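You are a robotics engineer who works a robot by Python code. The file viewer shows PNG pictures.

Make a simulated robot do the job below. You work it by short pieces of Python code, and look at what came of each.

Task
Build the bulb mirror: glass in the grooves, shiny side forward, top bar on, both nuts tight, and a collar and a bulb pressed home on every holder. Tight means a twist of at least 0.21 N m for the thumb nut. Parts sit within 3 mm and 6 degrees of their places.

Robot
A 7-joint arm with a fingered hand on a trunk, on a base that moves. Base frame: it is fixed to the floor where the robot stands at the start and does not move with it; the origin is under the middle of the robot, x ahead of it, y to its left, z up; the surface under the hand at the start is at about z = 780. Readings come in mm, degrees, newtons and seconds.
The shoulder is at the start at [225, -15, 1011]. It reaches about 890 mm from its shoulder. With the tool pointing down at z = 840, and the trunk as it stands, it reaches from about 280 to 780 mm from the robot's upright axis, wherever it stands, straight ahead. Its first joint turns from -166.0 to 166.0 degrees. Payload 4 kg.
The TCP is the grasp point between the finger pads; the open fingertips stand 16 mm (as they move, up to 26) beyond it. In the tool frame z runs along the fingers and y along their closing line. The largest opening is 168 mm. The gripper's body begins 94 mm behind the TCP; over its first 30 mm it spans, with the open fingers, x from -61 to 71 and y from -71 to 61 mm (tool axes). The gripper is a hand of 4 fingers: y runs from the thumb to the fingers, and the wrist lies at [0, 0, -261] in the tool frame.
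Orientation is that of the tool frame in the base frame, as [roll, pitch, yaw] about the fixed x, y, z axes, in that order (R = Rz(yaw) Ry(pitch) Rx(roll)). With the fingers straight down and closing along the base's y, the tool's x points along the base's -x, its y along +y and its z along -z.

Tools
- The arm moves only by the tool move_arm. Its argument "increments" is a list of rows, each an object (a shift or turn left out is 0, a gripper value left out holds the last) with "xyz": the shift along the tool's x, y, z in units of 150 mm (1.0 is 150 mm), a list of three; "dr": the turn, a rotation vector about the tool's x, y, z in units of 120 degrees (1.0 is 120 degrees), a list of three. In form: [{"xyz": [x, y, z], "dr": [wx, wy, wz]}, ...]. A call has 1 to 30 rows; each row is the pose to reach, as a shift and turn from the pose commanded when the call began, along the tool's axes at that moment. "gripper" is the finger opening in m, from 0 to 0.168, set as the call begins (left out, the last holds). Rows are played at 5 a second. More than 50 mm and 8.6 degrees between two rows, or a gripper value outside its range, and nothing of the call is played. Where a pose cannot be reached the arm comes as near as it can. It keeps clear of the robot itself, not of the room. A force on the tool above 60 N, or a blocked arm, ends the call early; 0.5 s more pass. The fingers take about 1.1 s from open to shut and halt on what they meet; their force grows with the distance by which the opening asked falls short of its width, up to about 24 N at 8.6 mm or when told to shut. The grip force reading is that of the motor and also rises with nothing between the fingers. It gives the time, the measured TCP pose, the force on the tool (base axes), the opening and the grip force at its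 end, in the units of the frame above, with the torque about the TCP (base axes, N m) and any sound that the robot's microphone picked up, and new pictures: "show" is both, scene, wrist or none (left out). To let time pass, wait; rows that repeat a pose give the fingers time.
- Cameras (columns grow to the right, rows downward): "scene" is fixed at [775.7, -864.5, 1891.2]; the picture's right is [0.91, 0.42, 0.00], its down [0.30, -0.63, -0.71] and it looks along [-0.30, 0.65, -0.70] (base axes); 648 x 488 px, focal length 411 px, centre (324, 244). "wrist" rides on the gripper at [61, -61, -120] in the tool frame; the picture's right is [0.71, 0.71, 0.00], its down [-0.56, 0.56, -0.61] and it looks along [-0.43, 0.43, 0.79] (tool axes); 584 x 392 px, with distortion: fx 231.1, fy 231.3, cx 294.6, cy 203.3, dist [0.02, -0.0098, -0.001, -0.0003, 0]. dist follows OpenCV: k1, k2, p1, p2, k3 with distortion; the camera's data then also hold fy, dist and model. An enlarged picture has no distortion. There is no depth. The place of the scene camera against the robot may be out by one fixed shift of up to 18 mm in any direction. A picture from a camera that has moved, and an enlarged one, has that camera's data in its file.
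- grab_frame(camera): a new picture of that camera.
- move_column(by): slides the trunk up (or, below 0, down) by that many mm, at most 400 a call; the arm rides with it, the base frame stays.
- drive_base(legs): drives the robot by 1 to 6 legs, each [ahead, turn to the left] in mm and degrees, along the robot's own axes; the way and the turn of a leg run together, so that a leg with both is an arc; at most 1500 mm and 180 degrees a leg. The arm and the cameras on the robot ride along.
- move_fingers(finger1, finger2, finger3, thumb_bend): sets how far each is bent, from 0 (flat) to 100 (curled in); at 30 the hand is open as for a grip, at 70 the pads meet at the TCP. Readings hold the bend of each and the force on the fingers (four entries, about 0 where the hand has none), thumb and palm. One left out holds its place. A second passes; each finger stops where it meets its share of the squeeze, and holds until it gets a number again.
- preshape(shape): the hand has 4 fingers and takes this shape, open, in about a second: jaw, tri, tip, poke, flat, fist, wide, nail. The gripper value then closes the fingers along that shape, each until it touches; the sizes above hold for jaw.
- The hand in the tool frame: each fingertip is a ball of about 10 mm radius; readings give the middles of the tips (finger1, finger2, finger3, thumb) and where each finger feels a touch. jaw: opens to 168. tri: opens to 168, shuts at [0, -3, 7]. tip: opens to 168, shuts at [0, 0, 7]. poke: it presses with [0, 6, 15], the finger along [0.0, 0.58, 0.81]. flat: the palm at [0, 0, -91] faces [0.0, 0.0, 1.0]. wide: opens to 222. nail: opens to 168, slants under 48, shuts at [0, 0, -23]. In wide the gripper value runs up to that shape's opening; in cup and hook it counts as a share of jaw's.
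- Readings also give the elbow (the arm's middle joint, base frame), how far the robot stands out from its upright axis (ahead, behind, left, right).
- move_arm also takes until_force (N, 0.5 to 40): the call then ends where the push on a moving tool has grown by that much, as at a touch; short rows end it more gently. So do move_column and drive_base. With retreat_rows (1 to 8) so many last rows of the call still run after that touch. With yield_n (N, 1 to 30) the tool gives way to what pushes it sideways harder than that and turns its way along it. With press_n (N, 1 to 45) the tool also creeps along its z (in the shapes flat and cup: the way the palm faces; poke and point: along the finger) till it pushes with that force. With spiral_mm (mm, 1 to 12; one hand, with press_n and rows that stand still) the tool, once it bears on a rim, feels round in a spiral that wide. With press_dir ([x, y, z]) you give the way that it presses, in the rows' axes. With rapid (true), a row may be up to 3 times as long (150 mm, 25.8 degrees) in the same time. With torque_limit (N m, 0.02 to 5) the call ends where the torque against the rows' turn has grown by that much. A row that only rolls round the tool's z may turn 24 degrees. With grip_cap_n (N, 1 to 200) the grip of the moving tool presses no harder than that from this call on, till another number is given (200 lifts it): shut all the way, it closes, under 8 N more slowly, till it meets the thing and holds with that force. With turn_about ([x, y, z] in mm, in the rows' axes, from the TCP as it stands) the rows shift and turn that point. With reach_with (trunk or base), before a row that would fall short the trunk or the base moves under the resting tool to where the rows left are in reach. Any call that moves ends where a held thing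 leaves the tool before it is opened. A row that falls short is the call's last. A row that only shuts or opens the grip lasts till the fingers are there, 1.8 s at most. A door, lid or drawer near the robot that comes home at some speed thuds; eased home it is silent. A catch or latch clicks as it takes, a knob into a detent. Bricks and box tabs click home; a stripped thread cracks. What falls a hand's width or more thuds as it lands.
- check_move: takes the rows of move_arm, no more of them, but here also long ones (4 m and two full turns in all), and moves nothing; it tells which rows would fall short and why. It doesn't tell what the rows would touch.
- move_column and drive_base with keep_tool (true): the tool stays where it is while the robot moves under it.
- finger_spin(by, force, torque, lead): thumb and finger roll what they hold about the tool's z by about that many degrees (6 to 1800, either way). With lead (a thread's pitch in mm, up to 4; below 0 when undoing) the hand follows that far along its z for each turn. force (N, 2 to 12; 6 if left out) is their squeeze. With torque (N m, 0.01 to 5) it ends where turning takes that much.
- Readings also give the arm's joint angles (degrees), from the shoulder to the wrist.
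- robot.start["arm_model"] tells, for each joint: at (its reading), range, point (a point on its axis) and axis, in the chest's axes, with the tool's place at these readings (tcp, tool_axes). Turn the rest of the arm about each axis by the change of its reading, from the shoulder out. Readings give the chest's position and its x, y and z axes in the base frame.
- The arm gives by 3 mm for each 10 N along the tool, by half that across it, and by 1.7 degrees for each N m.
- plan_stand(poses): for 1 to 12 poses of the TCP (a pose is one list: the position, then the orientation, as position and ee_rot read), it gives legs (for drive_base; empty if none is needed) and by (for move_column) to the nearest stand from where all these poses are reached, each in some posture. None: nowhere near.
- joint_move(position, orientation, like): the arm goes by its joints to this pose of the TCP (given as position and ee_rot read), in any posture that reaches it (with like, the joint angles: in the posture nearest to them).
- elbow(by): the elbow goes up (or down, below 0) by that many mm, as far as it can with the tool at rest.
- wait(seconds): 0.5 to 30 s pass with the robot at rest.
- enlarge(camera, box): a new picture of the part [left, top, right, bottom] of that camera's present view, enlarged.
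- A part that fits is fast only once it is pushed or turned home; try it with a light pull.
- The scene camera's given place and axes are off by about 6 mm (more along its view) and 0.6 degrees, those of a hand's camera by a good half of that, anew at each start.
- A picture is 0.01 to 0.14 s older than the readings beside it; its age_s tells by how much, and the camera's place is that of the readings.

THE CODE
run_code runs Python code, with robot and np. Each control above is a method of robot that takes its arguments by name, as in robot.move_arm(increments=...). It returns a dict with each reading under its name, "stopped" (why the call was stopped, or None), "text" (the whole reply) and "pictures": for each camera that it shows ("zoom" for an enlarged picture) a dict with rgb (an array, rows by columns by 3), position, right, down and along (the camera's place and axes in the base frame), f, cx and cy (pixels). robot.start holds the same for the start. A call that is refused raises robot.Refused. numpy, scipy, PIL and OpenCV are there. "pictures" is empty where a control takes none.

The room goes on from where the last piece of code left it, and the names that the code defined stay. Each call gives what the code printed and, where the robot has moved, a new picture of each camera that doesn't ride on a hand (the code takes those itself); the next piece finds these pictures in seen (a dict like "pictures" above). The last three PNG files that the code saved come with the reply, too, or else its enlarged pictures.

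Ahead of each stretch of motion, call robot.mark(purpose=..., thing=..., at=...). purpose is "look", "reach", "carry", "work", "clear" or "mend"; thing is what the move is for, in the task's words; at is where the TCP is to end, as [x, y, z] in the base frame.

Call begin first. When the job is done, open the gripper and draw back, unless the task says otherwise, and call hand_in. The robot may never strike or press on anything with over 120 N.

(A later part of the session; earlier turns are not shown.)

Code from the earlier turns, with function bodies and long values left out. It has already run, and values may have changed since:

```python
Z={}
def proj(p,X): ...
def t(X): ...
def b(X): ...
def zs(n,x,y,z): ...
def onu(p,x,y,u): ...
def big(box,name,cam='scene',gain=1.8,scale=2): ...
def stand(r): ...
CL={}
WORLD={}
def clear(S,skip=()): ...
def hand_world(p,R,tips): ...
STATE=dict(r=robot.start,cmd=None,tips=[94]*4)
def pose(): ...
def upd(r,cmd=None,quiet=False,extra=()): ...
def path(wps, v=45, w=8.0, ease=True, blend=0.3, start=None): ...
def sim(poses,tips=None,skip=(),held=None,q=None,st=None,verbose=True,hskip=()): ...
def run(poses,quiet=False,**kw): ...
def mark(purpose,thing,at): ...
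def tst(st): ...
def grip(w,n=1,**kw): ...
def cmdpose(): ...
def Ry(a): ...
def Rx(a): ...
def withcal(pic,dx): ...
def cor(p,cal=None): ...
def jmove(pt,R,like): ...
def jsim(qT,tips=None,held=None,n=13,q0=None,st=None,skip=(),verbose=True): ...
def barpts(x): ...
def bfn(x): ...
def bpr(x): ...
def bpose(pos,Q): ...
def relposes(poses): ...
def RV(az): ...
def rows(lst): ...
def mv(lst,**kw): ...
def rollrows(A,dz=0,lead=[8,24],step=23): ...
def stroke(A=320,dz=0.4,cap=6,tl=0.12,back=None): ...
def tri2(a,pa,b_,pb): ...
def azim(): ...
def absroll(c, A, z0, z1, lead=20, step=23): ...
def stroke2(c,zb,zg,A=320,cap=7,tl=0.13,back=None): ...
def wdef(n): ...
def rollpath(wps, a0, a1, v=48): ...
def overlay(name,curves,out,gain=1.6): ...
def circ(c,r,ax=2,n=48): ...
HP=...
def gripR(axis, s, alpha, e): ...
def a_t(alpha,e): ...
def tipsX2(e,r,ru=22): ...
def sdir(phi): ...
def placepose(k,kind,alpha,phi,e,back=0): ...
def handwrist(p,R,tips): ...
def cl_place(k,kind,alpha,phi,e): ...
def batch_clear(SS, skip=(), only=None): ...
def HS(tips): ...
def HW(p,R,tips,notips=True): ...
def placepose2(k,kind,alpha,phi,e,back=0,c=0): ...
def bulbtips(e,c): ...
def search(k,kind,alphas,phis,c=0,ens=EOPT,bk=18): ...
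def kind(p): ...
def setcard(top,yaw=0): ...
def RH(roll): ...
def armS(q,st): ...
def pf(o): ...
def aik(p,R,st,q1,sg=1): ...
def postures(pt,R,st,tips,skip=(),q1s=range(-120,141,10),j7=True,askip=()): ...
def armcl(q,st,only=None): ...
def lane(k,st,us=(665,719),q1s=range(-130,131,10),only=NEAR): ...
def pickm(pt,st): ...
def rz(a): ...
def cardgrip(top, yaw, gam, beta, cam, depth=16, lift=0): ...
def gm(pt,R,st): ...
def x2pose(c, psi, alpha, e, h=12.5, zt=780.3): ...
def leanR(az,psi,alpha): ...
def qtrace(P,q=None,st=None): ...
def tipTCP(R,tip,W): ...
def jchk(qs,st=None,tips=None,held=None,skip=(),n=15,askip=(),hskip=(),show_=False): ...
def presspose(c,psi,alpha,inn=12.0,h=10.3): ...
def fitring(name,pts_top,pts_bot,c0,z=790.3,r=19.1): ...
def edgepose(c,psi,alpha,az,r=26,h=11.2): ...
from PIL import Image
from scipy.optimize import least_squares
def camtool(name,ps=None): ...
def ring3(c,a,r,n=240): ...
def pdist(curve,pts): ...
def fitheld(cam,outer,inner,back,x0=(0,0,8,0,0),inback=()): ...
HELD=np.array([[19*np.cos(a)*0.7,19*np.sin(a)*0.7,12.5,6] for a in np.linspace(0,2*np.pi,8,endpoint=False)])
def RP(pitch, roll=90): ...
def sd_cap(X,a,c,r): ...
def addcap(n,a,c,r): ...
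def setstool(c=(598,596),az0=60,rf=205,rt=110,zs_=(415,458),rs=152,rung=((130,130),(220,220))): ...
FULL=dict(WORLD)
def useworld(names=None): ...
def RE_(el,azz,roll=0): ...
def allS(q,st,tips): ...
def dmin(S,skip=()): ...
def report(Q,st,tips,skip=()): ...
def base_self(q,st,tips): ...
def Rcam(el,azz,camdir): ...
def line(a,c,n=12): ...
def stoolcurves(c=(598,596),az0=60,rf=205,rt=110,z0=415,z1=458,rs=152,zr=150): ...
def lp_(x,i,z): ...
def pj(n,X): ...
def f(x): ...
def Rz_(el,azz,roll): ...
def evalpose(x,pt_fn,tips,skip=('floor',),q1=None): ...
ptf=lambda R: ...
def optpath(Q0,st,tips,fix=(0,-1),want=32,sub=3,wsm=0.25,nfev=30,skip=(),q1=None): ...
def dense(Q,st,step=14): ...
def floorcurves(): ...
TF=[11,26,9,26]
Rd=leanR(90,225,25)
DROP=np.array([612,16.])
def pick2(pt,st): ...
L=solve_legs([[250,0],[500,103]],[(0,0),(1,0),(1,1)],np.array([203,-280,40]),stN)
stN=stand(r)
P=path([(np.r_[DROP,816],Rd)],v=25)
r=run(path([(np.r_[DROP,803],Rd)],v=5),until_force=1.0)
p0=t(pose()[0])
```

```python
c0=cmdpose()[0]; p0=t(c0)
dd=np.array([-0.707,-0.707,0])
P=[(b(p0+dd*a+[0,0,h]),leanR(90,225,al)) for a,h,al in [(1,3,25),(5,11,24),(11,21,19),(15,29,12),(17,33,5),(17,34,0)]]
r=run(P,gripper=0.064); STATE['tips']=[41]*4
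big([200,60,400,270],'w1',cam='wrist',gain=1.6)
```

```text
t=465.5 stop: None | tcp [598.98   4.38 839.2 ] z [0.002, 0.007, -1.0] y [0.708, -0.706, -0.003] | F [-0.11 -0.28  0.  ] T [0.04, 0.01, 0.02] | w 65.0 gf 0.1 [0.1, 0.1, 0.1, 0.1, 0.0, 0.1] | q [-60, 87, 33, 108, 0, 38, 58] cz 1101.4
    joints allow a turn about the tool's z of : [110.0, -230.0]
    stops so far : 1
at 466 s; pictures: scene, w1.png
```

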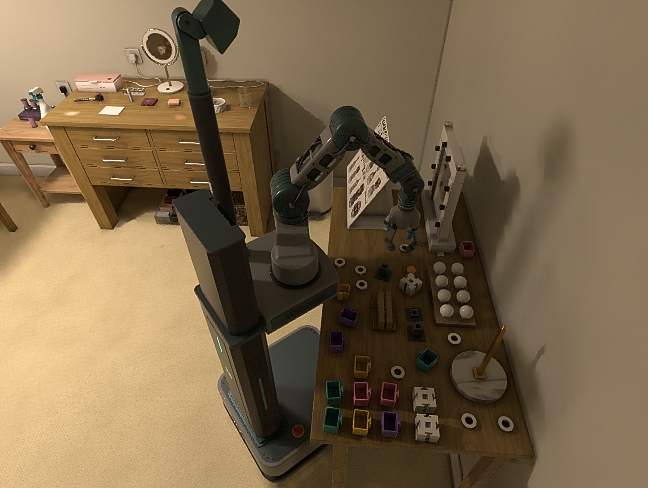

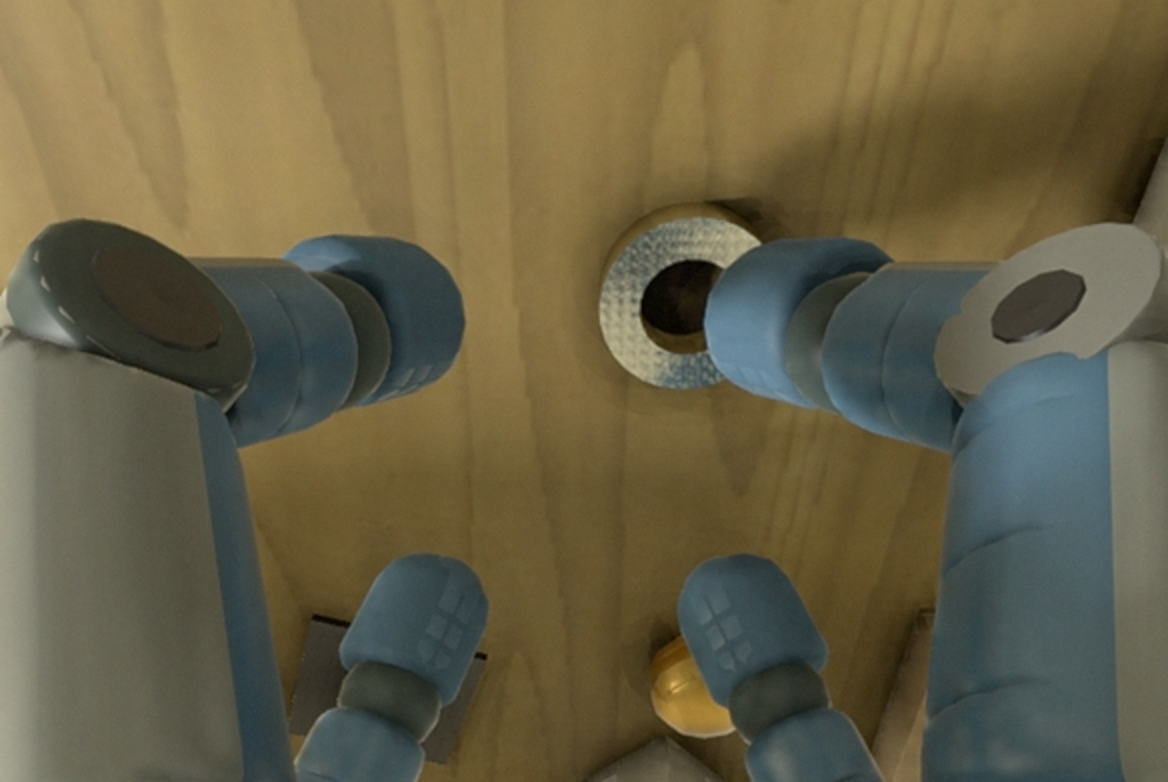

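```python
c,res=fitring('w1',[(599,310),(620,358),(680,388),(690,218),(625,245)],[(690,203)],[620,20]);print(c,res, zs('w1',688,305,790.3))
Rv=RV(90)
mark('reach','collar',(c[0],c[1],798))
P=path([((c[0],c[1],812),Rv),((c[0],c[1],802),Rv)],v=18)
sim(P,tips=[34]*4,skip=('table','c8'))
r=run(P,gripper=0.048); STATE['tips']=[33]*4
r=run(path([((c[0],c[1],794),Rv)],v=5),until_force=1.5)
big([230,110,370,270],'w1',cam='wrist',gain=1.6)
```

```text
[621.23  21.07] [ 0.2 -0.6 -0.4 -0.4  0.5 -0.6] [620.49  21.71 790.3 ]
sim rows 5 err 0.0001 margin 40 arm (59.6, 'card', 20, 4) hand (38.4, 'fbase', 3, 4) held  q [-57, 82, 42, 102, 0, 36, 60]
t=466.9 stop: None | tcp [622.49  18.22 801.7 ] z [0.0, -0.005, -1.0] y [0.707, -0.707, 0.003] | F [-0.03  1.3   0.4 ] T [0.02, -0.01, -0.02] | w 47.0 gf 0.0 [0.0, 0.0, 0.1, 0.0, 0.0, 0.0] | q [-57, 82, 42, 102, 0, 36, 60] cz 1101.4
    joints allow a turn about the tool's z of : [110.0, -230.0]
    stops so far : 1
t=468.1 stop: stopped in row 4: the force on the tool changed by as much as was asked; the commanded pose now lies on the row's line, as far along as the tool got | tcp [621.31  19.87 797.7 ] z [0.0, -0.005, -1.0] y [0.707, -0.707, 0.003] | F [-0.45  1.04  0.9 ] T [-0.02, -0.0, 0.03] | w 48.3 gf 0.1 [0.2, 0.1, 0.1, 0.0, 0.4, 0.1] | q [-57, 82, 42, 102, 0, 35, 60] cz 1101.3
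    touch : [None, None, None, [2.4, -35.1, 18.2]]
    joints allow a turn about the tool's z of : [110.0, -230.0]
    stops so far : 1
    stopped in row 4 : the force on the tool changed by as much as was asked; the commanded pose now lies on the row's line, as far along as the tool got
at 468 s; pictures: scene, w1.png
```

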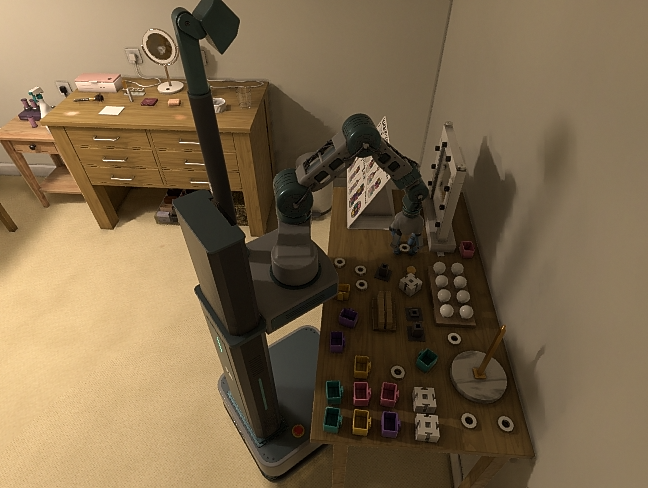

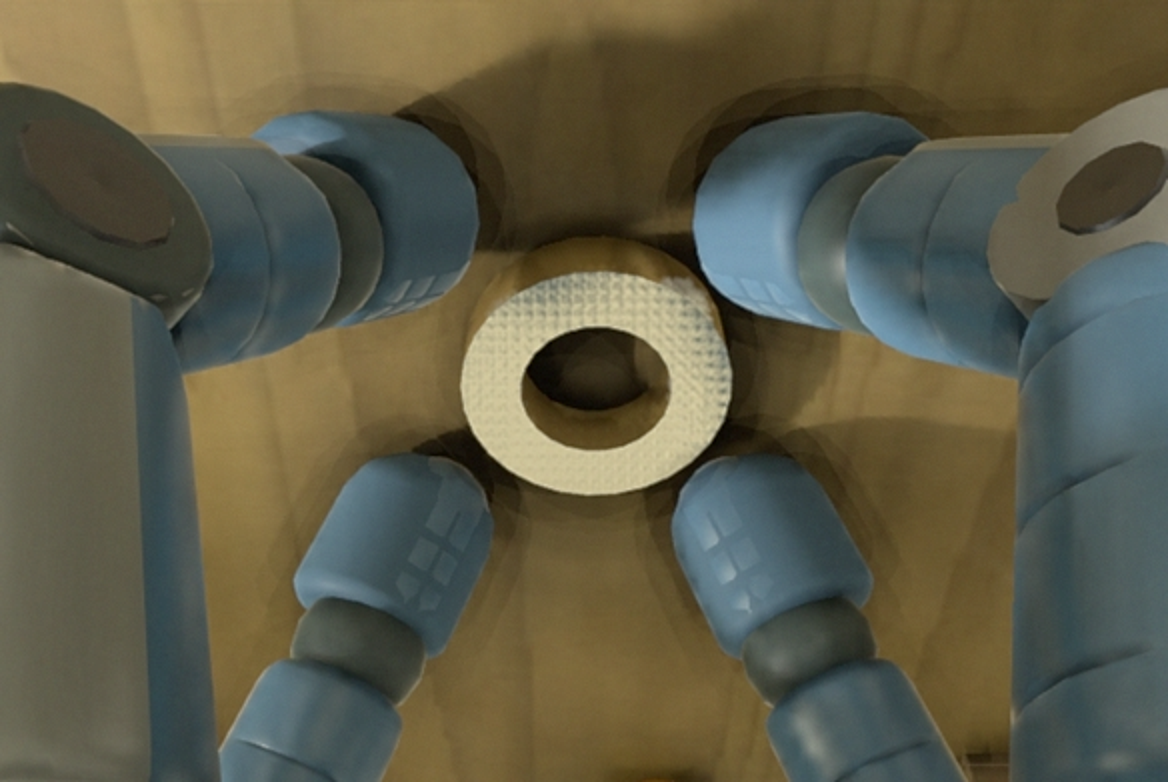

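```python
r=grip(0.0,n=5,grip_cap_n=4,press_n=3)
def snap(name):
    p=robot.enlarge(camera='wrist',box=[245,150,345,250])['pictures']['zoom'];Z[name]=p;return np.asarray(p['rgb']).astype(np.float32)
import cv2
def shift(a,c):
    h,w=a.shape[:2];box=(slice(int(h*.3),int(h*.72)),slice(int(w*.34),int(w*.66)))
    g=lambda x:cv2.GaussianBlur(x[box].mean(2),(0,0),1.5)
    M=np.eye(2,3,dtype=np.float32)
    try: cv2.findTransformECC(g(a),g(c),M,cv2.MOTION_TRANSLATION)
    except Exception as e: return None
    return M[:,2]/Z['h0']['f']*155
if min(r['finger forces'][i] for i in (0,1,2,4))>1.5:
    p0=t(pose()[0]); mark('carry','collar',p0+[0,0,10])
    r=run(path([(p0+[0,0,11],Rv)],v=6)); a0=snap('h0')
    for i in range(2):
        r=upd(robot.wait(seconds=2),STATE['cmd']); a1=snap('h1'); print(r['fingertips'],shift(a0,a1))
    Image.fromarray(np.clip(np.hstack([a0,a1])*1.6,0,255).astype(np.uint8)).save('a.png')
```

```text
t=469.8 stop: None | tcp [620.97  21.19 796.7 ] z [0.001, -0.006, -1.0] y [0.707, -0.707, 0.005] | F [ 0.41 -0.59  2.6 ] T [0.0, -0.02, -0.02] | w 34.7 gf 4.0 [3.1, 5.0, 3.0, 0.0, 4.5, 0.0] | q [-57, 82, 42, 102, 0, 35, 60] cz 1101.4
    mean force : [0.59, 0.33, 3.14]
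    touch : [[18.5, -1.3, 7.1], [1.4, 20.6, 11.2], [-19.4, 0.2, 7.8], [0.3, -20.8, 9.8]]
    joints allow a turn about the tool's z of : [110.0, -230.0]
    stops so far : 1
    fingertips [[26.7, 0.7, 6.3], [0.1, 26.1, 6.6], [-25.9, -0.1, 6.2], [0.6, -25.9, 6.0]]
t=470.8 stop: None | tcp [620.19  21.39 806.1 ] z [0.001, 0.004, -1.0] y [0.706, -0.708, -0.002] | F [0.11 0.82 0.4 ] T [-0.02, 0.03, -0.01] | w 34.7 gf 4.0 [3.1, 3.3, 3.0, 0.0, 3.2, 0.0] | q [-57, 82, 41, 103, 0, 36, 60] cz 1101.4
    touch : [[18.1, -1.0, 6.6], [1.3, 19.4, 7.7], [-19.0, 1.2, 7.8], [-1.6, -18.4, 6.9]]
    joints allow a turn about the tool's z of : [110.0, -230.0]
    stops so far : 1
t=472.8 stop: None | tcp [620.23  21.48 805.9 ] z [0.001, 0.004, -1.0] y [0.706, -0.708, -0.002] | F [ 0.65 -0.8  -0.7 ] T [0.02, -0.01, 0.02] | w 34.7 gf 3.9 [3.1, 3.3, 3.1, 0.0, 3.2, 0.0] | q [-57, 82, 41, 103, 0, 36, 60] cz 1101.4
    mean force : [0.07, -0.06, -0.05]
    touch : [[18.6, -1.0, 6.1], [0.6, 19.3, 8.2], [-18.5, 1.0, 8.4], [-1.7, -18.1, 6.9]]
    stops so far : 1
[[26.7, 0.7, 6.3], [0.1, 26.1, 6.6], [-25.9, -0.1, 6.2], [0.6, -25.9, 6.0]] [ 0. -0.]
t=474.8 stop: None | tcp [620.23  21.48 805.9 ] z [0.001, 0.004, -1.0] y [0.706, -0.708, -0.002] | F [-0.24 -0.34 -0.5 ] T [0.0, 0.01, 0.0] | w 34.7 gf 3.8 [3.1, 3.4, 3.0, 0.1, 3.2, 0.1] | q [-57, 82, 41, 103, 0, 36, 60] cz 1101.4
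    mean force : [0.17, -0.07, -0.14]
    touch : [[18.1, -1.4, 7.2], [1.3, 19.1, 7.9], [-18.7, 0.9, 7.8], [-1.0, -18.1, 6.2]]
    stops so far : 1
[[26.7, 0.7, 6.3], [0.1, 26.1, 6.6], [-25.9, -0.1, 6.2], [0.6, -25.9, 6.0]] [-0. -0.]
at 475 s; pictures: scene, a.png
```

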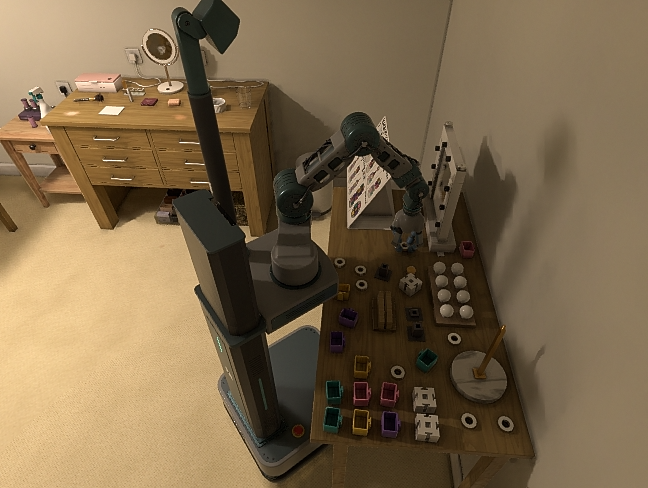

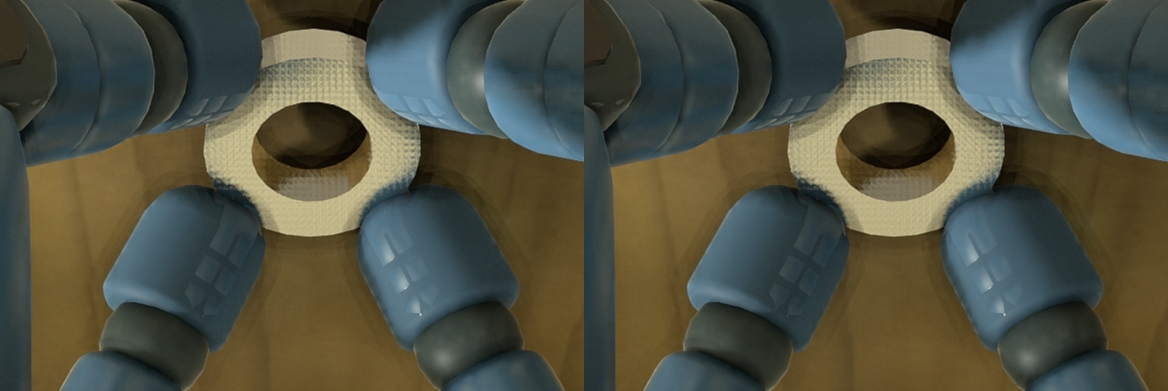

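```python
STATE['tips']=[26]*4; WORLD.pop('c8',None); FULL.pop('c8',None)
TABLEN=[k for k in FULL if k not in ('floor','skirt','tlegFL','tlegBL','tlegFR','tlegBR','apron','apronL','seat','dresser','bin','pedal','mbox') and not k.startswith(('sleg','rung'))]
useworld(TABLEN)
stN=stand(STATE['r'])
W_=[((625,25,900),RP(80)),((650,30,1030),RP(45)),((665,60,1125),RP(15)),((672,221.5,1110),RP(4)),((695,221.5,1101.5),RP(0)),((719,221.5,1101.5),RP(0))]
P=path(W_,v=35,w=7); s=sim(P,held=HELD,hskip=('bar','hT2')); Q,e=qtrace(P); print(np.round(Q[::3]).astype(int), min(clear(armS(x,stN))[0] for x in Q))
cam=camtool('h1'); print(cam['position'])
```

```text
sim rows 20 err 0.0001 margin 17 arm (26.3, 'card', 23, 19) hand (14.4, 'card', 43, 4) held (14.7, 'glass', 5, 19) q [-79, 60, 50, 84, 66, -22, 84]
[[-57  82  41 103   0  36  60]
 [-62  85  28 107   3  37  60]
 [-73  90  15 114  11  25  61]
 [-82  91   9 119  23   8  63]
 [-89  87  12 120  39 -11  71]
 [-89  75  28 108  56 -17  82]
 [-83  61  47  87  67 -19  85]] (26.3, 'card', 23)
[  60.78  -64.97 -125.07]
at 475 s; pictures: none, as the robot has not moved
```

```python
W_=[((625,12,880),RP(78)),((645,5,1000),RP(50)),((665,40,1125),RP(16)),((672,221.5,1110),RP(4))]
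s=sim(path(W_,v=30,w=6),held=HELD)
mark('carry','collar',(719,221.5,1101.5))
for w_ in W_[:3]:
    r=run(path([w_],v=28,w=6)); a1=snap('h1'); sh=shift(a0,a1); print('slip',sh,r['fingertips'])
    if sh is None or np.abs(sh).max()>0.45 or r['stopped']: break
Image.fromarray(np.clip(np.hstack([a0,a1])*1.6,0,255).astype(np.uint8)).save('a.png')
```

```text
sim rows 21 err 0.0000 margin 18 arm (61.2, 'card', 20, 0) hand (11.3, 'card', 43, 4) held (19.8, 'table', 5, 0) q [-84, 62, 44, 89, 66, -15, 84]
t=476.2 stop: None | tcp [623.51  11.8  881.8 ] z [0.205, 0.004, -0.979] y [0.695, -0.705, 0.143] | F [-0.47  0.18 -0.3 ] T [0.0, 0.01, -0.04] | w 34.7 gf 4.0 [3.1, 3.3, 3.0, 0.0, 3.2, 0.0] | q [-64, 88, 26, 111, 4, 32, 59] cz 1101.4
    touch : [[18.2, -0.9, 6.8], [1.4, 18.9, 7.7], [-18.8, 0.8, 7.7], [-1.5, -18.4, 7.5]]
    joints allow a turn about the tool's z of : [110.0, -230.0]
    stops so far : 1
slip [-0.11 -0.17] [[26.7, 0.7, 6.3], [0.1, 26.1, 6.6], [-25.9, -0.1, 6.2], [0.6, -25.9, 6.0]]
t=478.0 stop: None | tcp [647.21   4.3  998.6 ] z [0.647, -0.002, -0.762] y [0.538, -0.708, 0.458] | F [ 0.48  0.67 -0.2 ] T [0.01, 0.02, 0.01] | w 34.5 gf 3.7 [2.8, 3.8, 3.0, 0.1, 3.3, 0.0] | q [-76, 93, 8, 122, 15, 11, 60] cz 1101.4
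    touch : [[17.9, -1.4, 8.1], [0.8, 18.6, 7.6], [-19.2, 0.6, 7.5], [-0.8, -18.5, 8.3]]
    joints allow a turn about the tool's z of : [110.0, -230.0]
    stops so far : 1
slip [ 0.14 -0.3 ] [[26.4, -0.1, 7.1], [-0.2, 25.9, 5.4], [-25.9, -0.1, 6.2], [0.6, -25.9, 6.0]]
t=480.1 stop: None | tcp [ 664.51   40.04 1127.  ] z [0.959, -0.001, -0.282] y [0.199, -0.707, 0.678] | F [-0.46 -0.36 -0.1 ] T [0.0, 0.01, -0.01] | w 33.6 gf 3.8 [3.3, 3.2, 3.2, 0.0, 2.7, 0.0] | q [-86, 86, 8, 125, 40, -17, 72] cz 1101.4
    touch : [[18.4, -1.2, 8.0], [1.3, 19.0, 8.1], [-18.8, 0.6, 7.8], [-1.0, -17.9, 8.0]]
    joints allow a turn about the tool's z of : [100.0, -250.0]
    stops so far : 1
slip [ 0.5  -0.53] [[26.4, -0.1, 7.1], [-0.2, 25.9, 5.4], [-26.2, 0.0, 7.0], [0.6, -25.9, 6.0]]
at 480 s; pictures: scene, a.png
```

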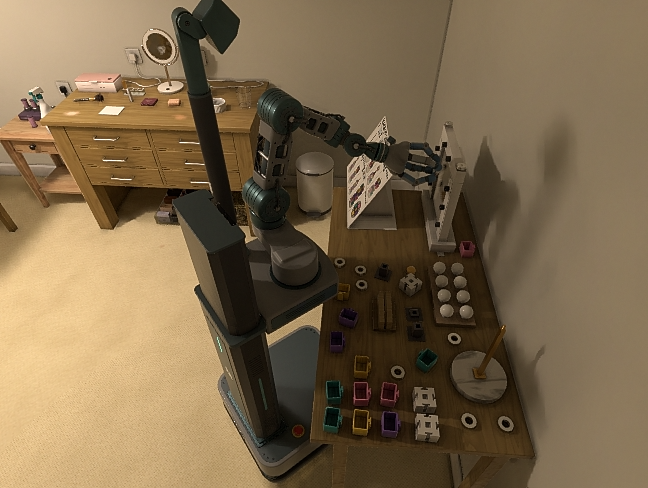

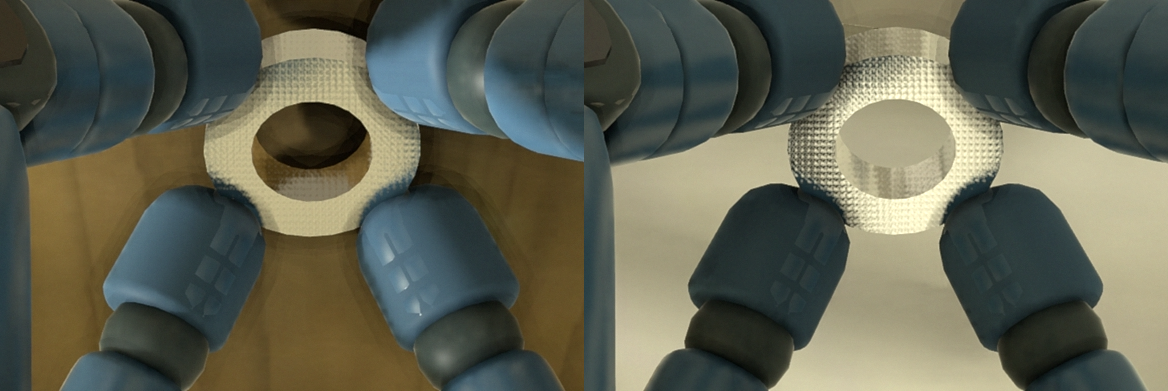

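```python
P=path([((668,190,1118),RP(7)),((682,221.5,1104),RP(1))],v=35,w=6); s=sim(P,held=HELD)
r=run(P); a1=snap('h1'); print('slip',shift(a0,a1),r['fingertips'])
big([225,100,365,250],'w1',cam='wrist',gain=1.4)
```

```text
sim rows 8 err 0.0000 margin 15 arm (51.9, 'card', 23, 7) hand (15.7, 'card', 28, 7) held (22.0, 'hT2', 3, 7) q [-81, 59, 47, 90, 69, -19, 88]
t=482.2 stop: None | tcp [ 683.47  220.23 1102.6 ] z [1.0, -0.003, -0.015] y [0.009, -0.707, 0.707] | F [ 1.12 -0.44 -0.6 ] T [-0.02, -0.03, 0.0] | w 34.1 gf 4.0 [3.0, 3.1, 3.5, 0.0, 2.8, 0.1] | q [-84, 62, 49, 86, 69, -19, 86] cz 1102.9
    touch : [[17.9, -1.0, 8.6], [1.1, 19.4, 8.4], [-19.7, 1.2, 7.9], [-1.0, -18.1, 7.5]]
    joints allow a turn about the tool's z of : [120.0, -270.0]
    stops so far : 1
slip None [[26.5, 0.1, 5.8], [0.0, 26.5, 6.8], [-26.2, 0.0, 7.0], [0.6, -25.9, 6.0]]
at 482 s; pictures: scene, w1.png
```

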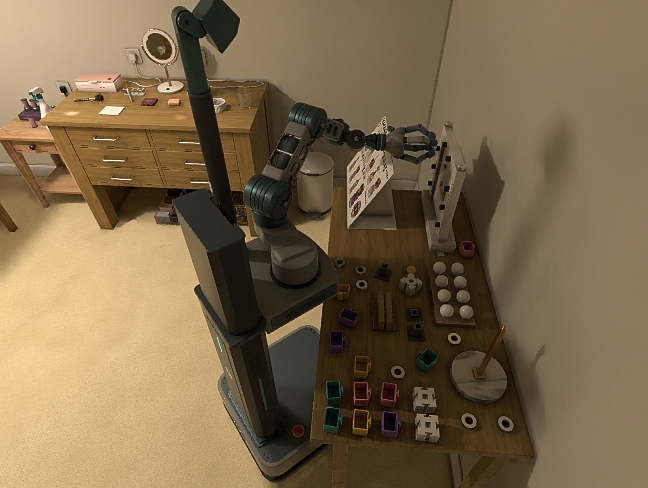

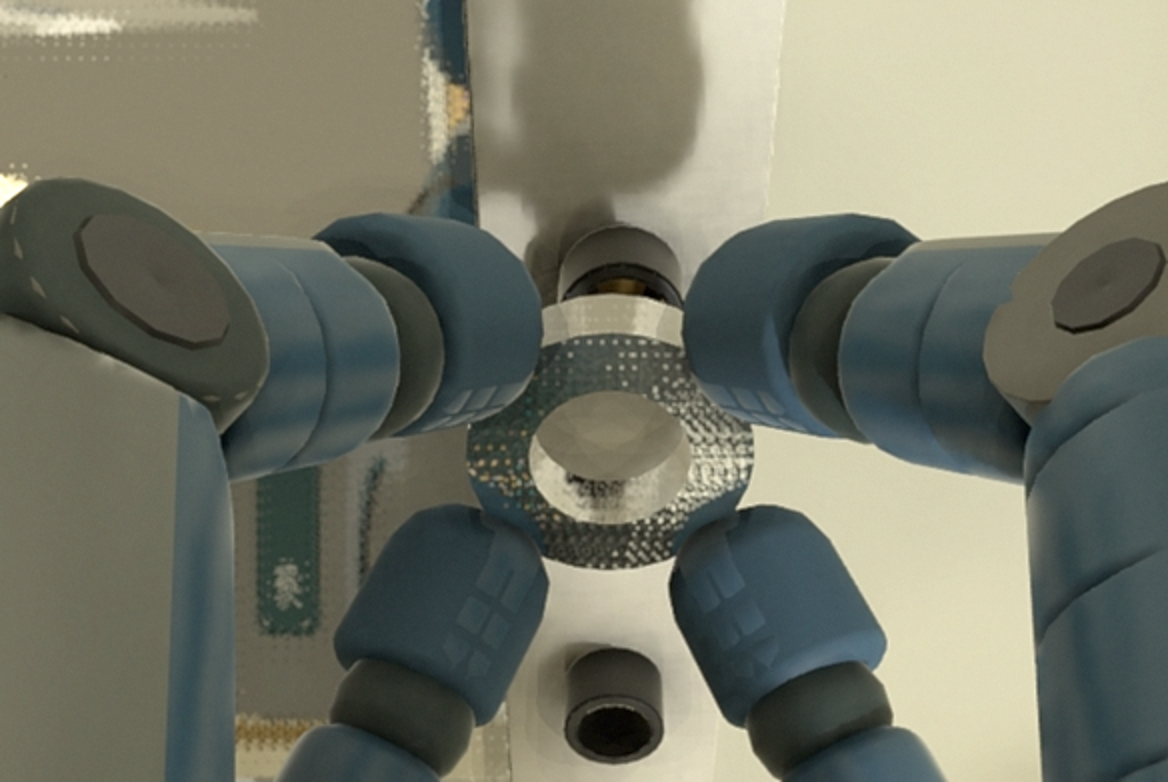

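```python
cam=camtool('w1'); pR=pose()
cc,aa,res=fitheld(cam,[(467,455),(754,450),(610,569),(612,334)],[(529,460),(692,458),(611,391),(610,524)],[(613,294)],x0=(0,0,8,0,0),inback=[(610,479)])
print('collar',cc,aa,np.degrees(np.arccos(aa[2])),res)
def fitholder(name,front,base,sides=(),x0=None,uf=None,rh=9.75,L=15.2,inner=()):
    c=cor(Z[name])
    def f(x):
        u=uf if uf is not None else x[2]; cf=np.array([u,x[0],x[1]])
        o=pdist(proj(c,b(ring3(cf,(1,0,0),rh))),front)
        if len(base): o+=pdist(proj(c,b(ring3(cf+[L,0,0],(1,0,0),rh))),base)
        if len(inner): o+=pdist(proj(c,b(ring3(cf,(1,0,0),7.0))),inner)
        return o
    s=least_squares(f,x0 if uf is not None else list(x0)+[722.3]);return s.x,np.round(s.fun,1)
print('T1',fitholder('w1',[(566,731),(664,731),(615,698),(615,764)],[(614,647)],x0=HP['T1'],uf=722.3))
print('T1 free',fitholder('w1',[(566,731),(664,731),(615,698),(615,764)],[(614,647)],x0=HP['T1']))
print('T2',fitholder('w1',[(621,262),(570,285),(672,285)],[(621,226),(572,250),(670,250)],x0=HP['T2'],uf=722.3))
c=cor(Z['w1'])
print('bar edges',onu(c,480,200,737.5),onu(c,769,200,737.5),onu(c,470,10,737.5),onu(c,785,10,737.5))
print('collar back centre',t(pR[0]+pR[1]@(cc+10*aa)), 'cmd',t(cmdpose()[0]))
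big([275,125,320,170],'w2',cam='wrist',gain=1.8)
```

```text
collar [ 0.82 -0.06  8.35] [0.03 0.   1.  ] 1.6779906454446234 [ 1.2  1.6  1.1  1.3 -2.6 -2.9 -2.3 -1.9  0.1 -0. ]
T1 (array([ 135.27, 1104.66]), array([ 0.8,  0.9, -0.5,  3.1,  3.2]))
T1 free (array([ 128.51, 1104.74,  728.9 ]), array([-1. , -1. , -0.5,  0.5,  1.2]))
T2 (array([ 224.37, 1104.51]), array([-3.8, -2.1, -1.8,  3.4,  3.1,  2.6]))
bar edges [ 737.5   239.92 1079.04] [ 737.5   240.02 1124.03] [ 737.5   268.03 1079.3 ] [ 737.5   267.96 1123.86]
collar back centre [ 701.83  221.   1103.08] cmd [ 683.47  220.23 1102.6 ]
at 482 s; pictures: w2.png
```

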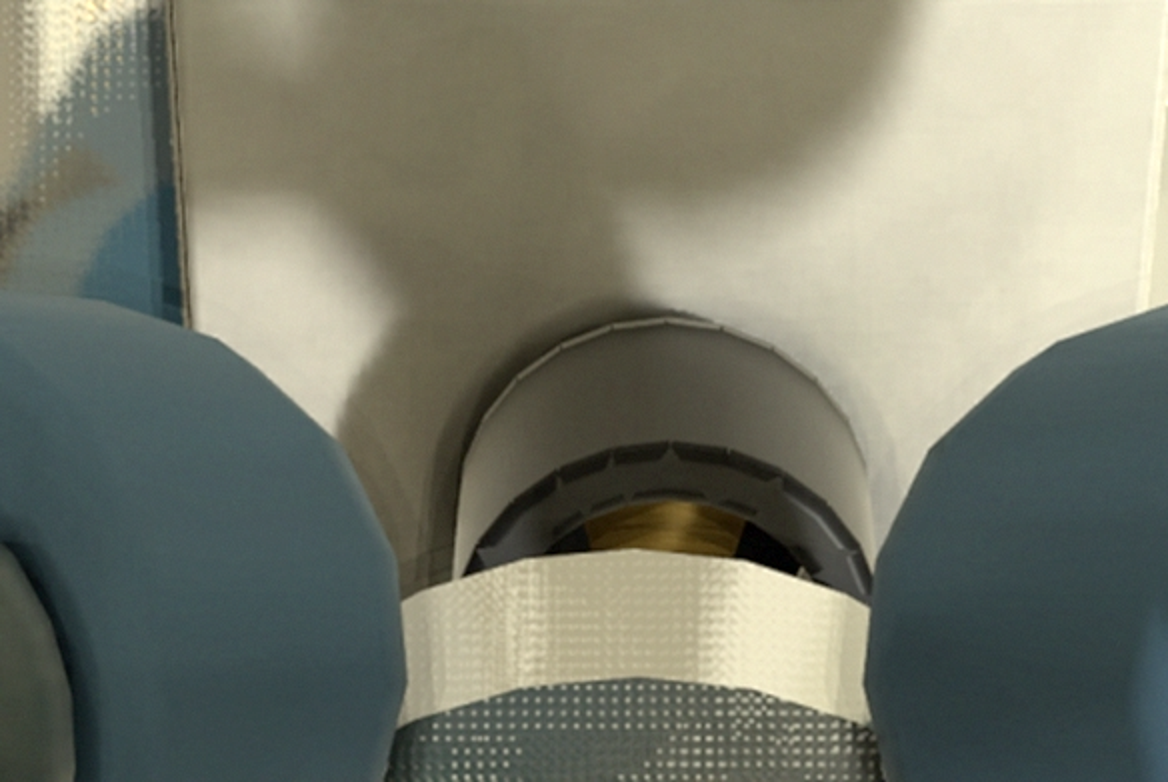

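```python
c2=cor(Z['w2']); c1=cor(Z['w1'])
def f(x,uf):
    cf=np.array([uf,x[0],x[1]]); c1f=np.array([uf,x[4],x[1]])
    o=pdist(proj(c2,b(ring3(cf+[0.6,0,0],(1,0,0),x[2]))),[(670,441),(555,470),(480,540),(780,474),(855,552)])
    o+=pdist(proj(c2,b(ring3(cf+[x[3],0,0],(1,0,0),x[2]))),[(668,318),(560,343),(483,420),(772,348),(847,420)])
    o=list(np.array(o)/3.3)
    o+=pdist(proj(c1,b(ring3(c1f+[0.6,0,0],(1,0,0),x[2]))),[(566,731),(664,731),(615,698),(615,764)])+pdist(proj(c1,b(ring3(c1f+[x[3],0,0],(1,0,0),x[2]))),[(614,647)])
    return o
for uf in (720,722.3,724.5):
    s=least_squares(f,[224,1104,9.75,15,135],args=(uf,));print(uf,s.x,np.round(s.fun,1))
def g(x):
    a=np.array([x[3],x[4],1.0]);a/=np.linalg.norm(a)
    return pdist(proj(cam,ring3(x[:3],a,19.1)),[(467,455),(754,450),(610,569),(612,334)])+pdist(proj(cam,ring3(x[:3],a,x[5])),[(529,460),(692,458),(611,391),(610,524)])+pdist(proj(cam,ring3(x[:3]+10*a,a,19.1)),[(613,294)])+pdist(proj(cam,ring3(x[:3]+10*a,a,x[5])),[(610,479)])
s=least_squares(g,[0,0,8,0,0,10.4],x_scale=[1,1,1,.02,.02,1]);print(s.x,np.round(s.fun,1))
```

```text
720 [ 225.96 1104.54    9.45   13.94  137.77] [-0.9 -0.5 -0.2  0.   0.4  0.7  0.1  0.1  0.9 -0.7  0.3 -0.5  1.2  0.2 -1. ]
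722.3 [ 224.74 1104.57    9.58   14.13  135.29] [-0.9 -0.5 -0.2  0.   0.4  0.7  0.1  0.1  0.9 -0.7  0.3 -0.5  1.2  0.2 -1. ]
724.5 [ 223.57 1104.6     9.71   14.32  132.91] [-0.9 -0.5 -0.2  0.   0.4  0.7  0.1  0.1  0.9 -0.7  0.3 -0.5  1.2  0.2 -1. ]
[ 0.96  0.03  8.3  -0.05 -0.1  10.86] [ 0.5 -0.3 -0.3 -0.  -0.4  0.3 -0.1 -0.   0.1  0.3]
at 482 s; pictures: none, as the robot has not moved
```

```python
HP['T2']=(224.3,1104.6); HP['T1']=(134.7,1104.6)
p0=t(cmdpose()[0]); R0=RP(0)
tg=p0+np.array([0,3.4,1.5])
P=[(b(tg+[du,0,0]),R0) for du in (5,11,16,19,22,25,28,31,34,36,38)]
mark('carry','collar',tg+[36,0,0])
r=run(P,until_force=2.5); print(r['fingertips'])
big([225,100,365,250],'w1',cam='wrist',gain=1.4)
```

```text
t=485.2 stop: stopped in row 11: the force on the tool changed by as much as was asked; the commanded pose now lies on the row's line, as far along as the tool got | tcp [ 719.46  224.54 1103.9 ] z [1.0, -0.002, 0.0] y [-0.001, -0.707, 0.707] | F [ 1.09 -1.61 -0.5 ] T [0.01, -0.03, 0.02] | w 35.3 gf 3.5 [2.4, 2.6, 3.3, 0.1, 2.5, 0.0] | q [-78, 60, 50, 83, 66, -21, 84] cz 1102.9
    touch : [[18.7, -0.8, 7.7], [1.0, 18.1, 8.0], [-19.0, 0.6, 7.8], [-0.5, -17.8, 7.9]]
    joints allow a turn about the tool's z of : [110.0, -270.0]
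    stops so far : 1
    stopped in row 11 : the force on the tool changed by as much as was asked; the commanded pose now lies on the row's line, as far along as the tool got
[[26.5, 0.1, 5.8], [-0.1, 25.4, 5.4], [-25.4, 0.2, 5.9], [0.6, -25.9, 6.0]]
at 485 s; pictures: scene, w1.png
```

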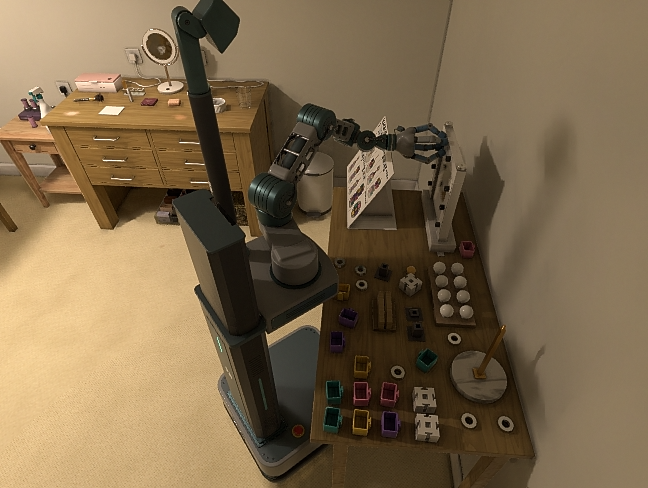

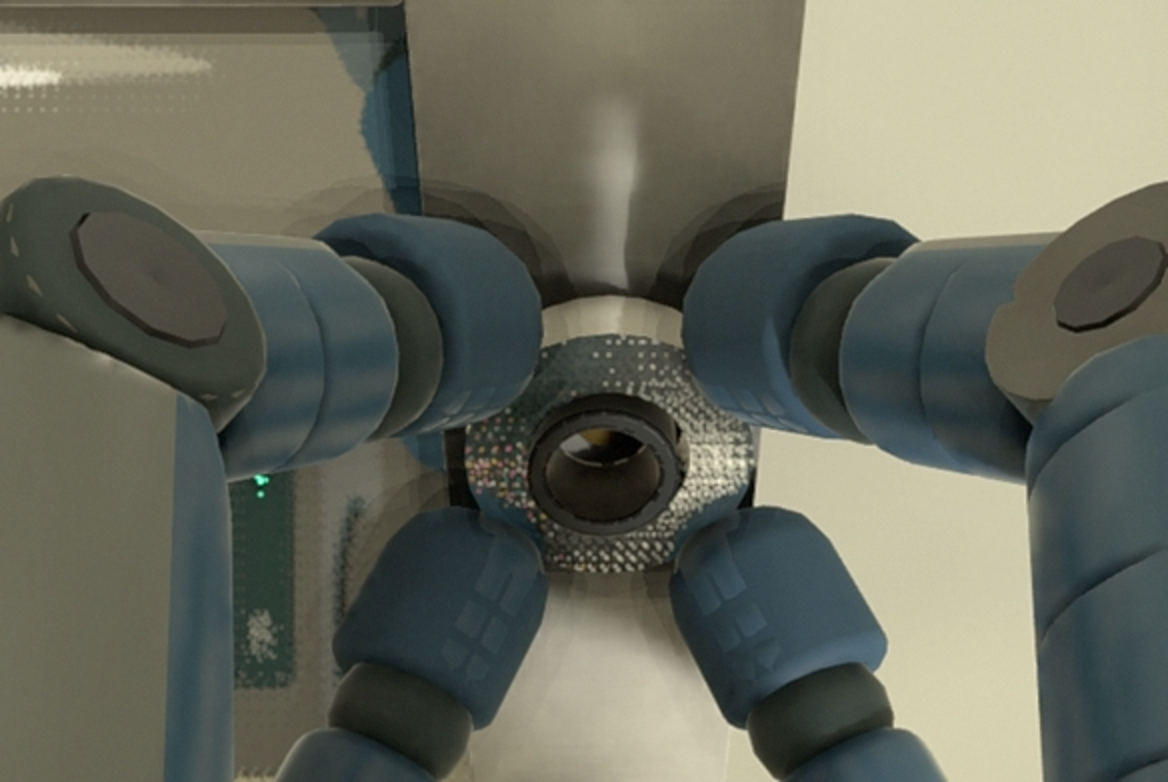

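```python
mark('work','collar',t(pose()[0]))
r=mv([(0,0,0)]*2 if False else [[0,0,0]]*2,press_n=12) if False else upd(robot.move_arm(increments=[dict(xyz=[0,0,0])]*3,press_n=12),extra=('fingertips',))
big([225,100,365,250],'w1',cam='wrist',gain=1.4)
big([405,120,480,185],'s1',gain=1.5)
```

```text
t=486.3 stop: None | tcp [ 721.99  225.8  1103.9 ] z [1.0, -0.003, 0.001] y [-0.003, -0.706, 0.708] | F [-12.94  -3.93  -0.5 ] T [-0.0, 0.04, -0.12] | w 36.9 gf 4.3 [3.0, 6.9, 7.6, 0.0, 4.6, 0.0] | q [-78, 60, 50, 83, 65, -21, 83] cz 1102.3
    mean force : [-6.64, -6.46, -2.19]
    touch : [[18.3, -0.3, 7.4], [-0.3, 22.2, 10.4], [-21.7, 1.0, 11.2], [-0.9, -20.1, 10.5]]
    joints allow a turn about the tool's z of : [110.0, -270.0]
    stops so far : 1
    fingertips [[24.9, 0.3, 5.8], [-0.1, 25.4, 5.4], [-25.4, 0.2, 5.9], [0.6, -25.9, 6.0]]
at 486 s; pictures: scene, w1.png, s1.png
```

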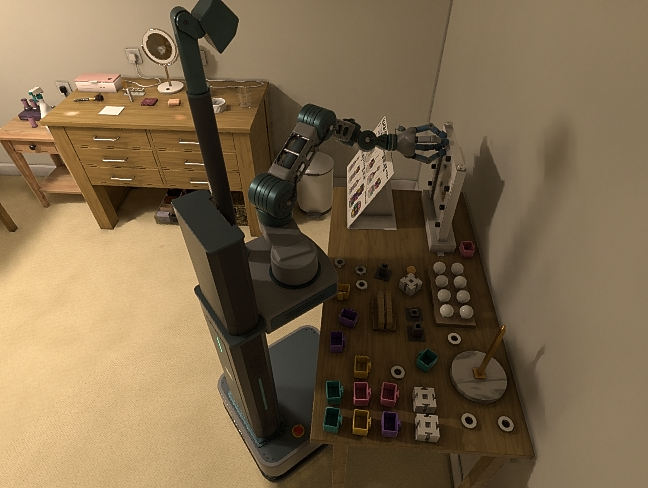

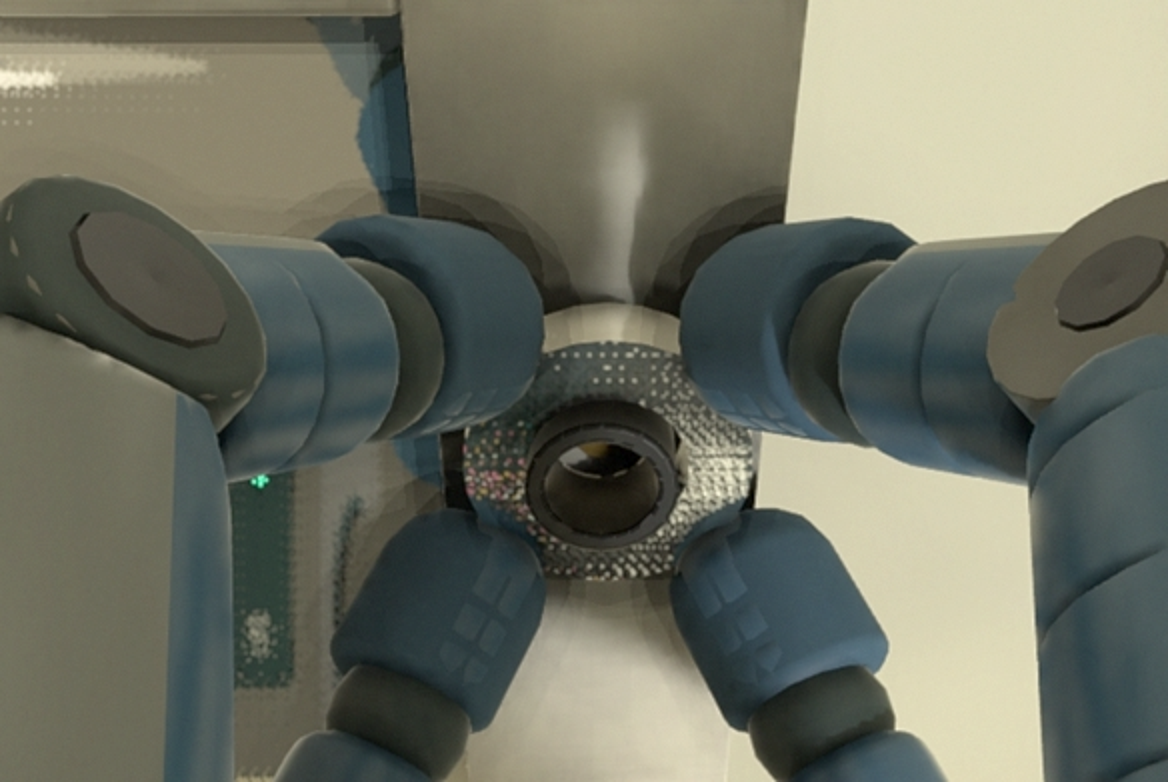

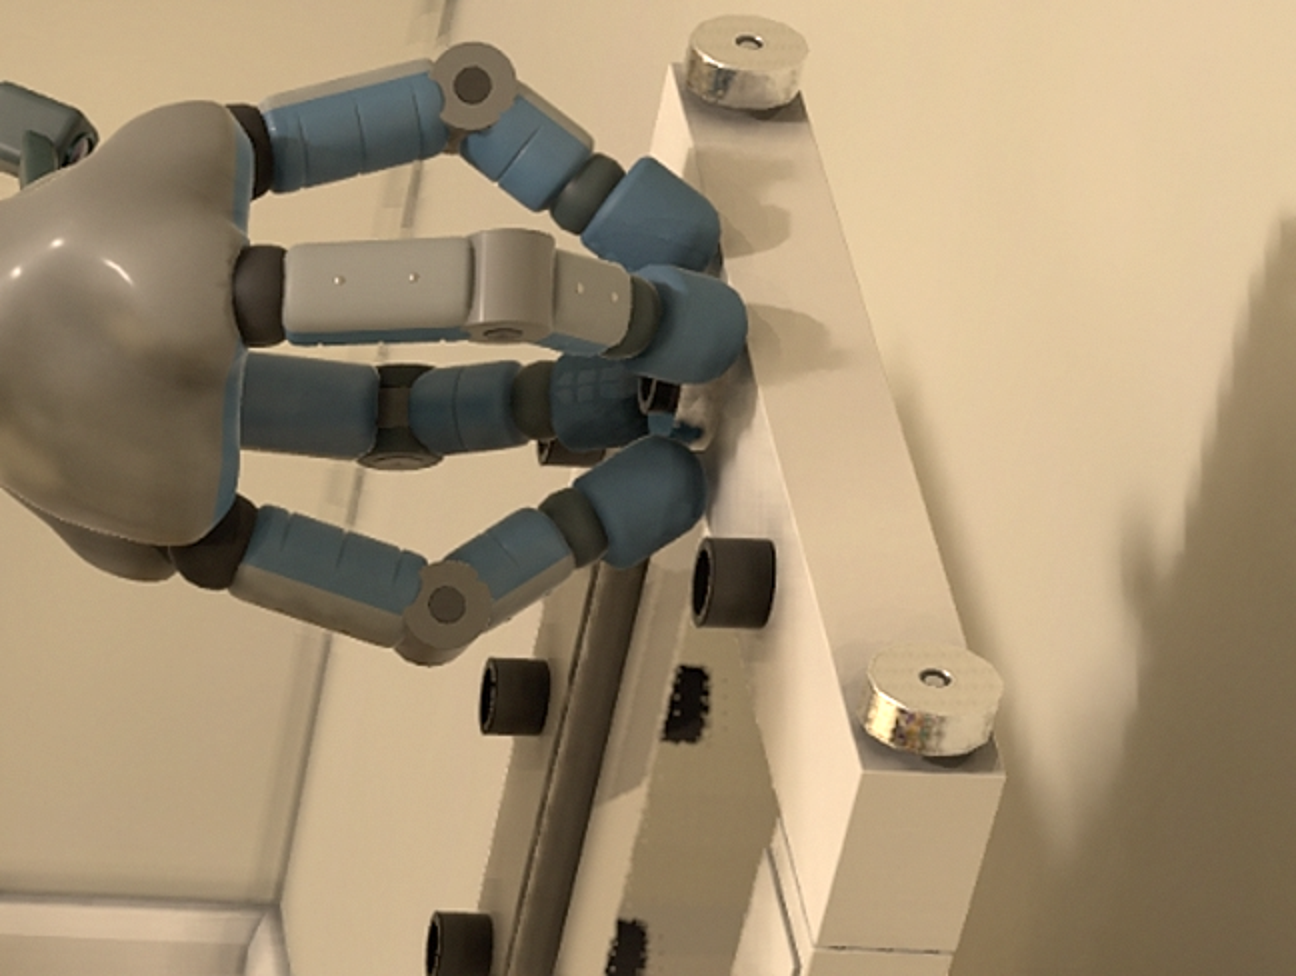

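```python
stN=stand(STATE['r'])
print(CL['pole'],CL['marL'],CL['marR'], WORLD['pole'](np.array([[800,-487,z] for z in (950,1000,1050,1100)],float)))
c7=np.array([836.3,-610.5])
for az in (0,90,180,-90):
    o=postures((832,-610.5,798),RV(az),stN,[33]*4,skip=('table','c7'),q1s=range(-90,100,10))
    if o: print(az,np.round(o[0]['q']).astype(int).tolist(),'arm',o[0]['arm'],'hand',clear(hand_world(b(np.array([832,-610.5,798])),RV(az),[33]*4),skip=('table','c7'))[:3],'m',round(o[0]['m']))
W_=[((678,220,1112),RP(3)),((660,30,1130),RP(20)),((680,-250,1080),RP(55)),((720,-560,1010),RP(85)),((815,-612,900),RP(90)),((828,-611,835),RP(90))]
P=path(W_,v=45,w=8); s=sim(P,tips=[33]*4,hskip=('bar','hT2')); Q,e=qtrace(P); print(np.round(Q[::3]).astype(int),np.round(Q[-1]), min(clear(armS(x,stN))[0] for x in Q))
```

```text
[ 797.72 -480.95  797.  ] [ 715.99 -486.91  795.  ] [ 869.99 -489.15  795.  ] [ 3.6   3.6  15.43 65.1 ]
0 [90, -23, 69, 49, 0, 62, 108] arm (13.2, 'wall', 20) hand [(-45.9, 'wall', 43), (9.2, 'marble', 25), (40.9, 'c6', 26)] m 47
90 [90, -23, 69, 49, 0, 62, 18] arm (13.2, 'wall', 20) hand [(5.7, 'wall', 3), (9.2, 'marble', 35), (29.4, 'pole', 43)] m 47
180 [90, -23, 69, 49, 0, 62, -72] arm (13.2, 'wall', 20) hand [(5.7, 'wall', 13), (9.2, 'marble', 5), (40.9, 'c6', 6)] m 47
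-90 [90, -23, 69, 49, 0, 62, -162] arm (13.2, 'wall', 20) hand [(5.7, 'wall', 23), (9.2, 'marble', 15), (40.9, 'c6', 16)] m 10
sim rows 26 err 0.0006 margin 0 arm (14.0, 'wall', 20, 25) hand (8.7, 'pole', 43, 22) held  q [38, 44, 90, 2, 0, 88, 3]
[[-78  60  50  83  65 -21  83]
 [-87  70  34 101  60 -16  83]
 [-88  89   7 122  37 -12  69]
 [-76 115  -6 125   1   6  46]
 [-61 131   3 110 -22  31  32]
 [-41 128  21  85 -31  52  26]
 [-13 109  38  60 -35  71  23]
 [ 14  80  57  37 -28  84  19]
 [ 36  49  83   7 -15  90  15]] [38. 44. 90.  2. -0. 88.  3.] (14.0, 'wall', 20)
at 486 s; pictures: none, as the robot has not moved
```

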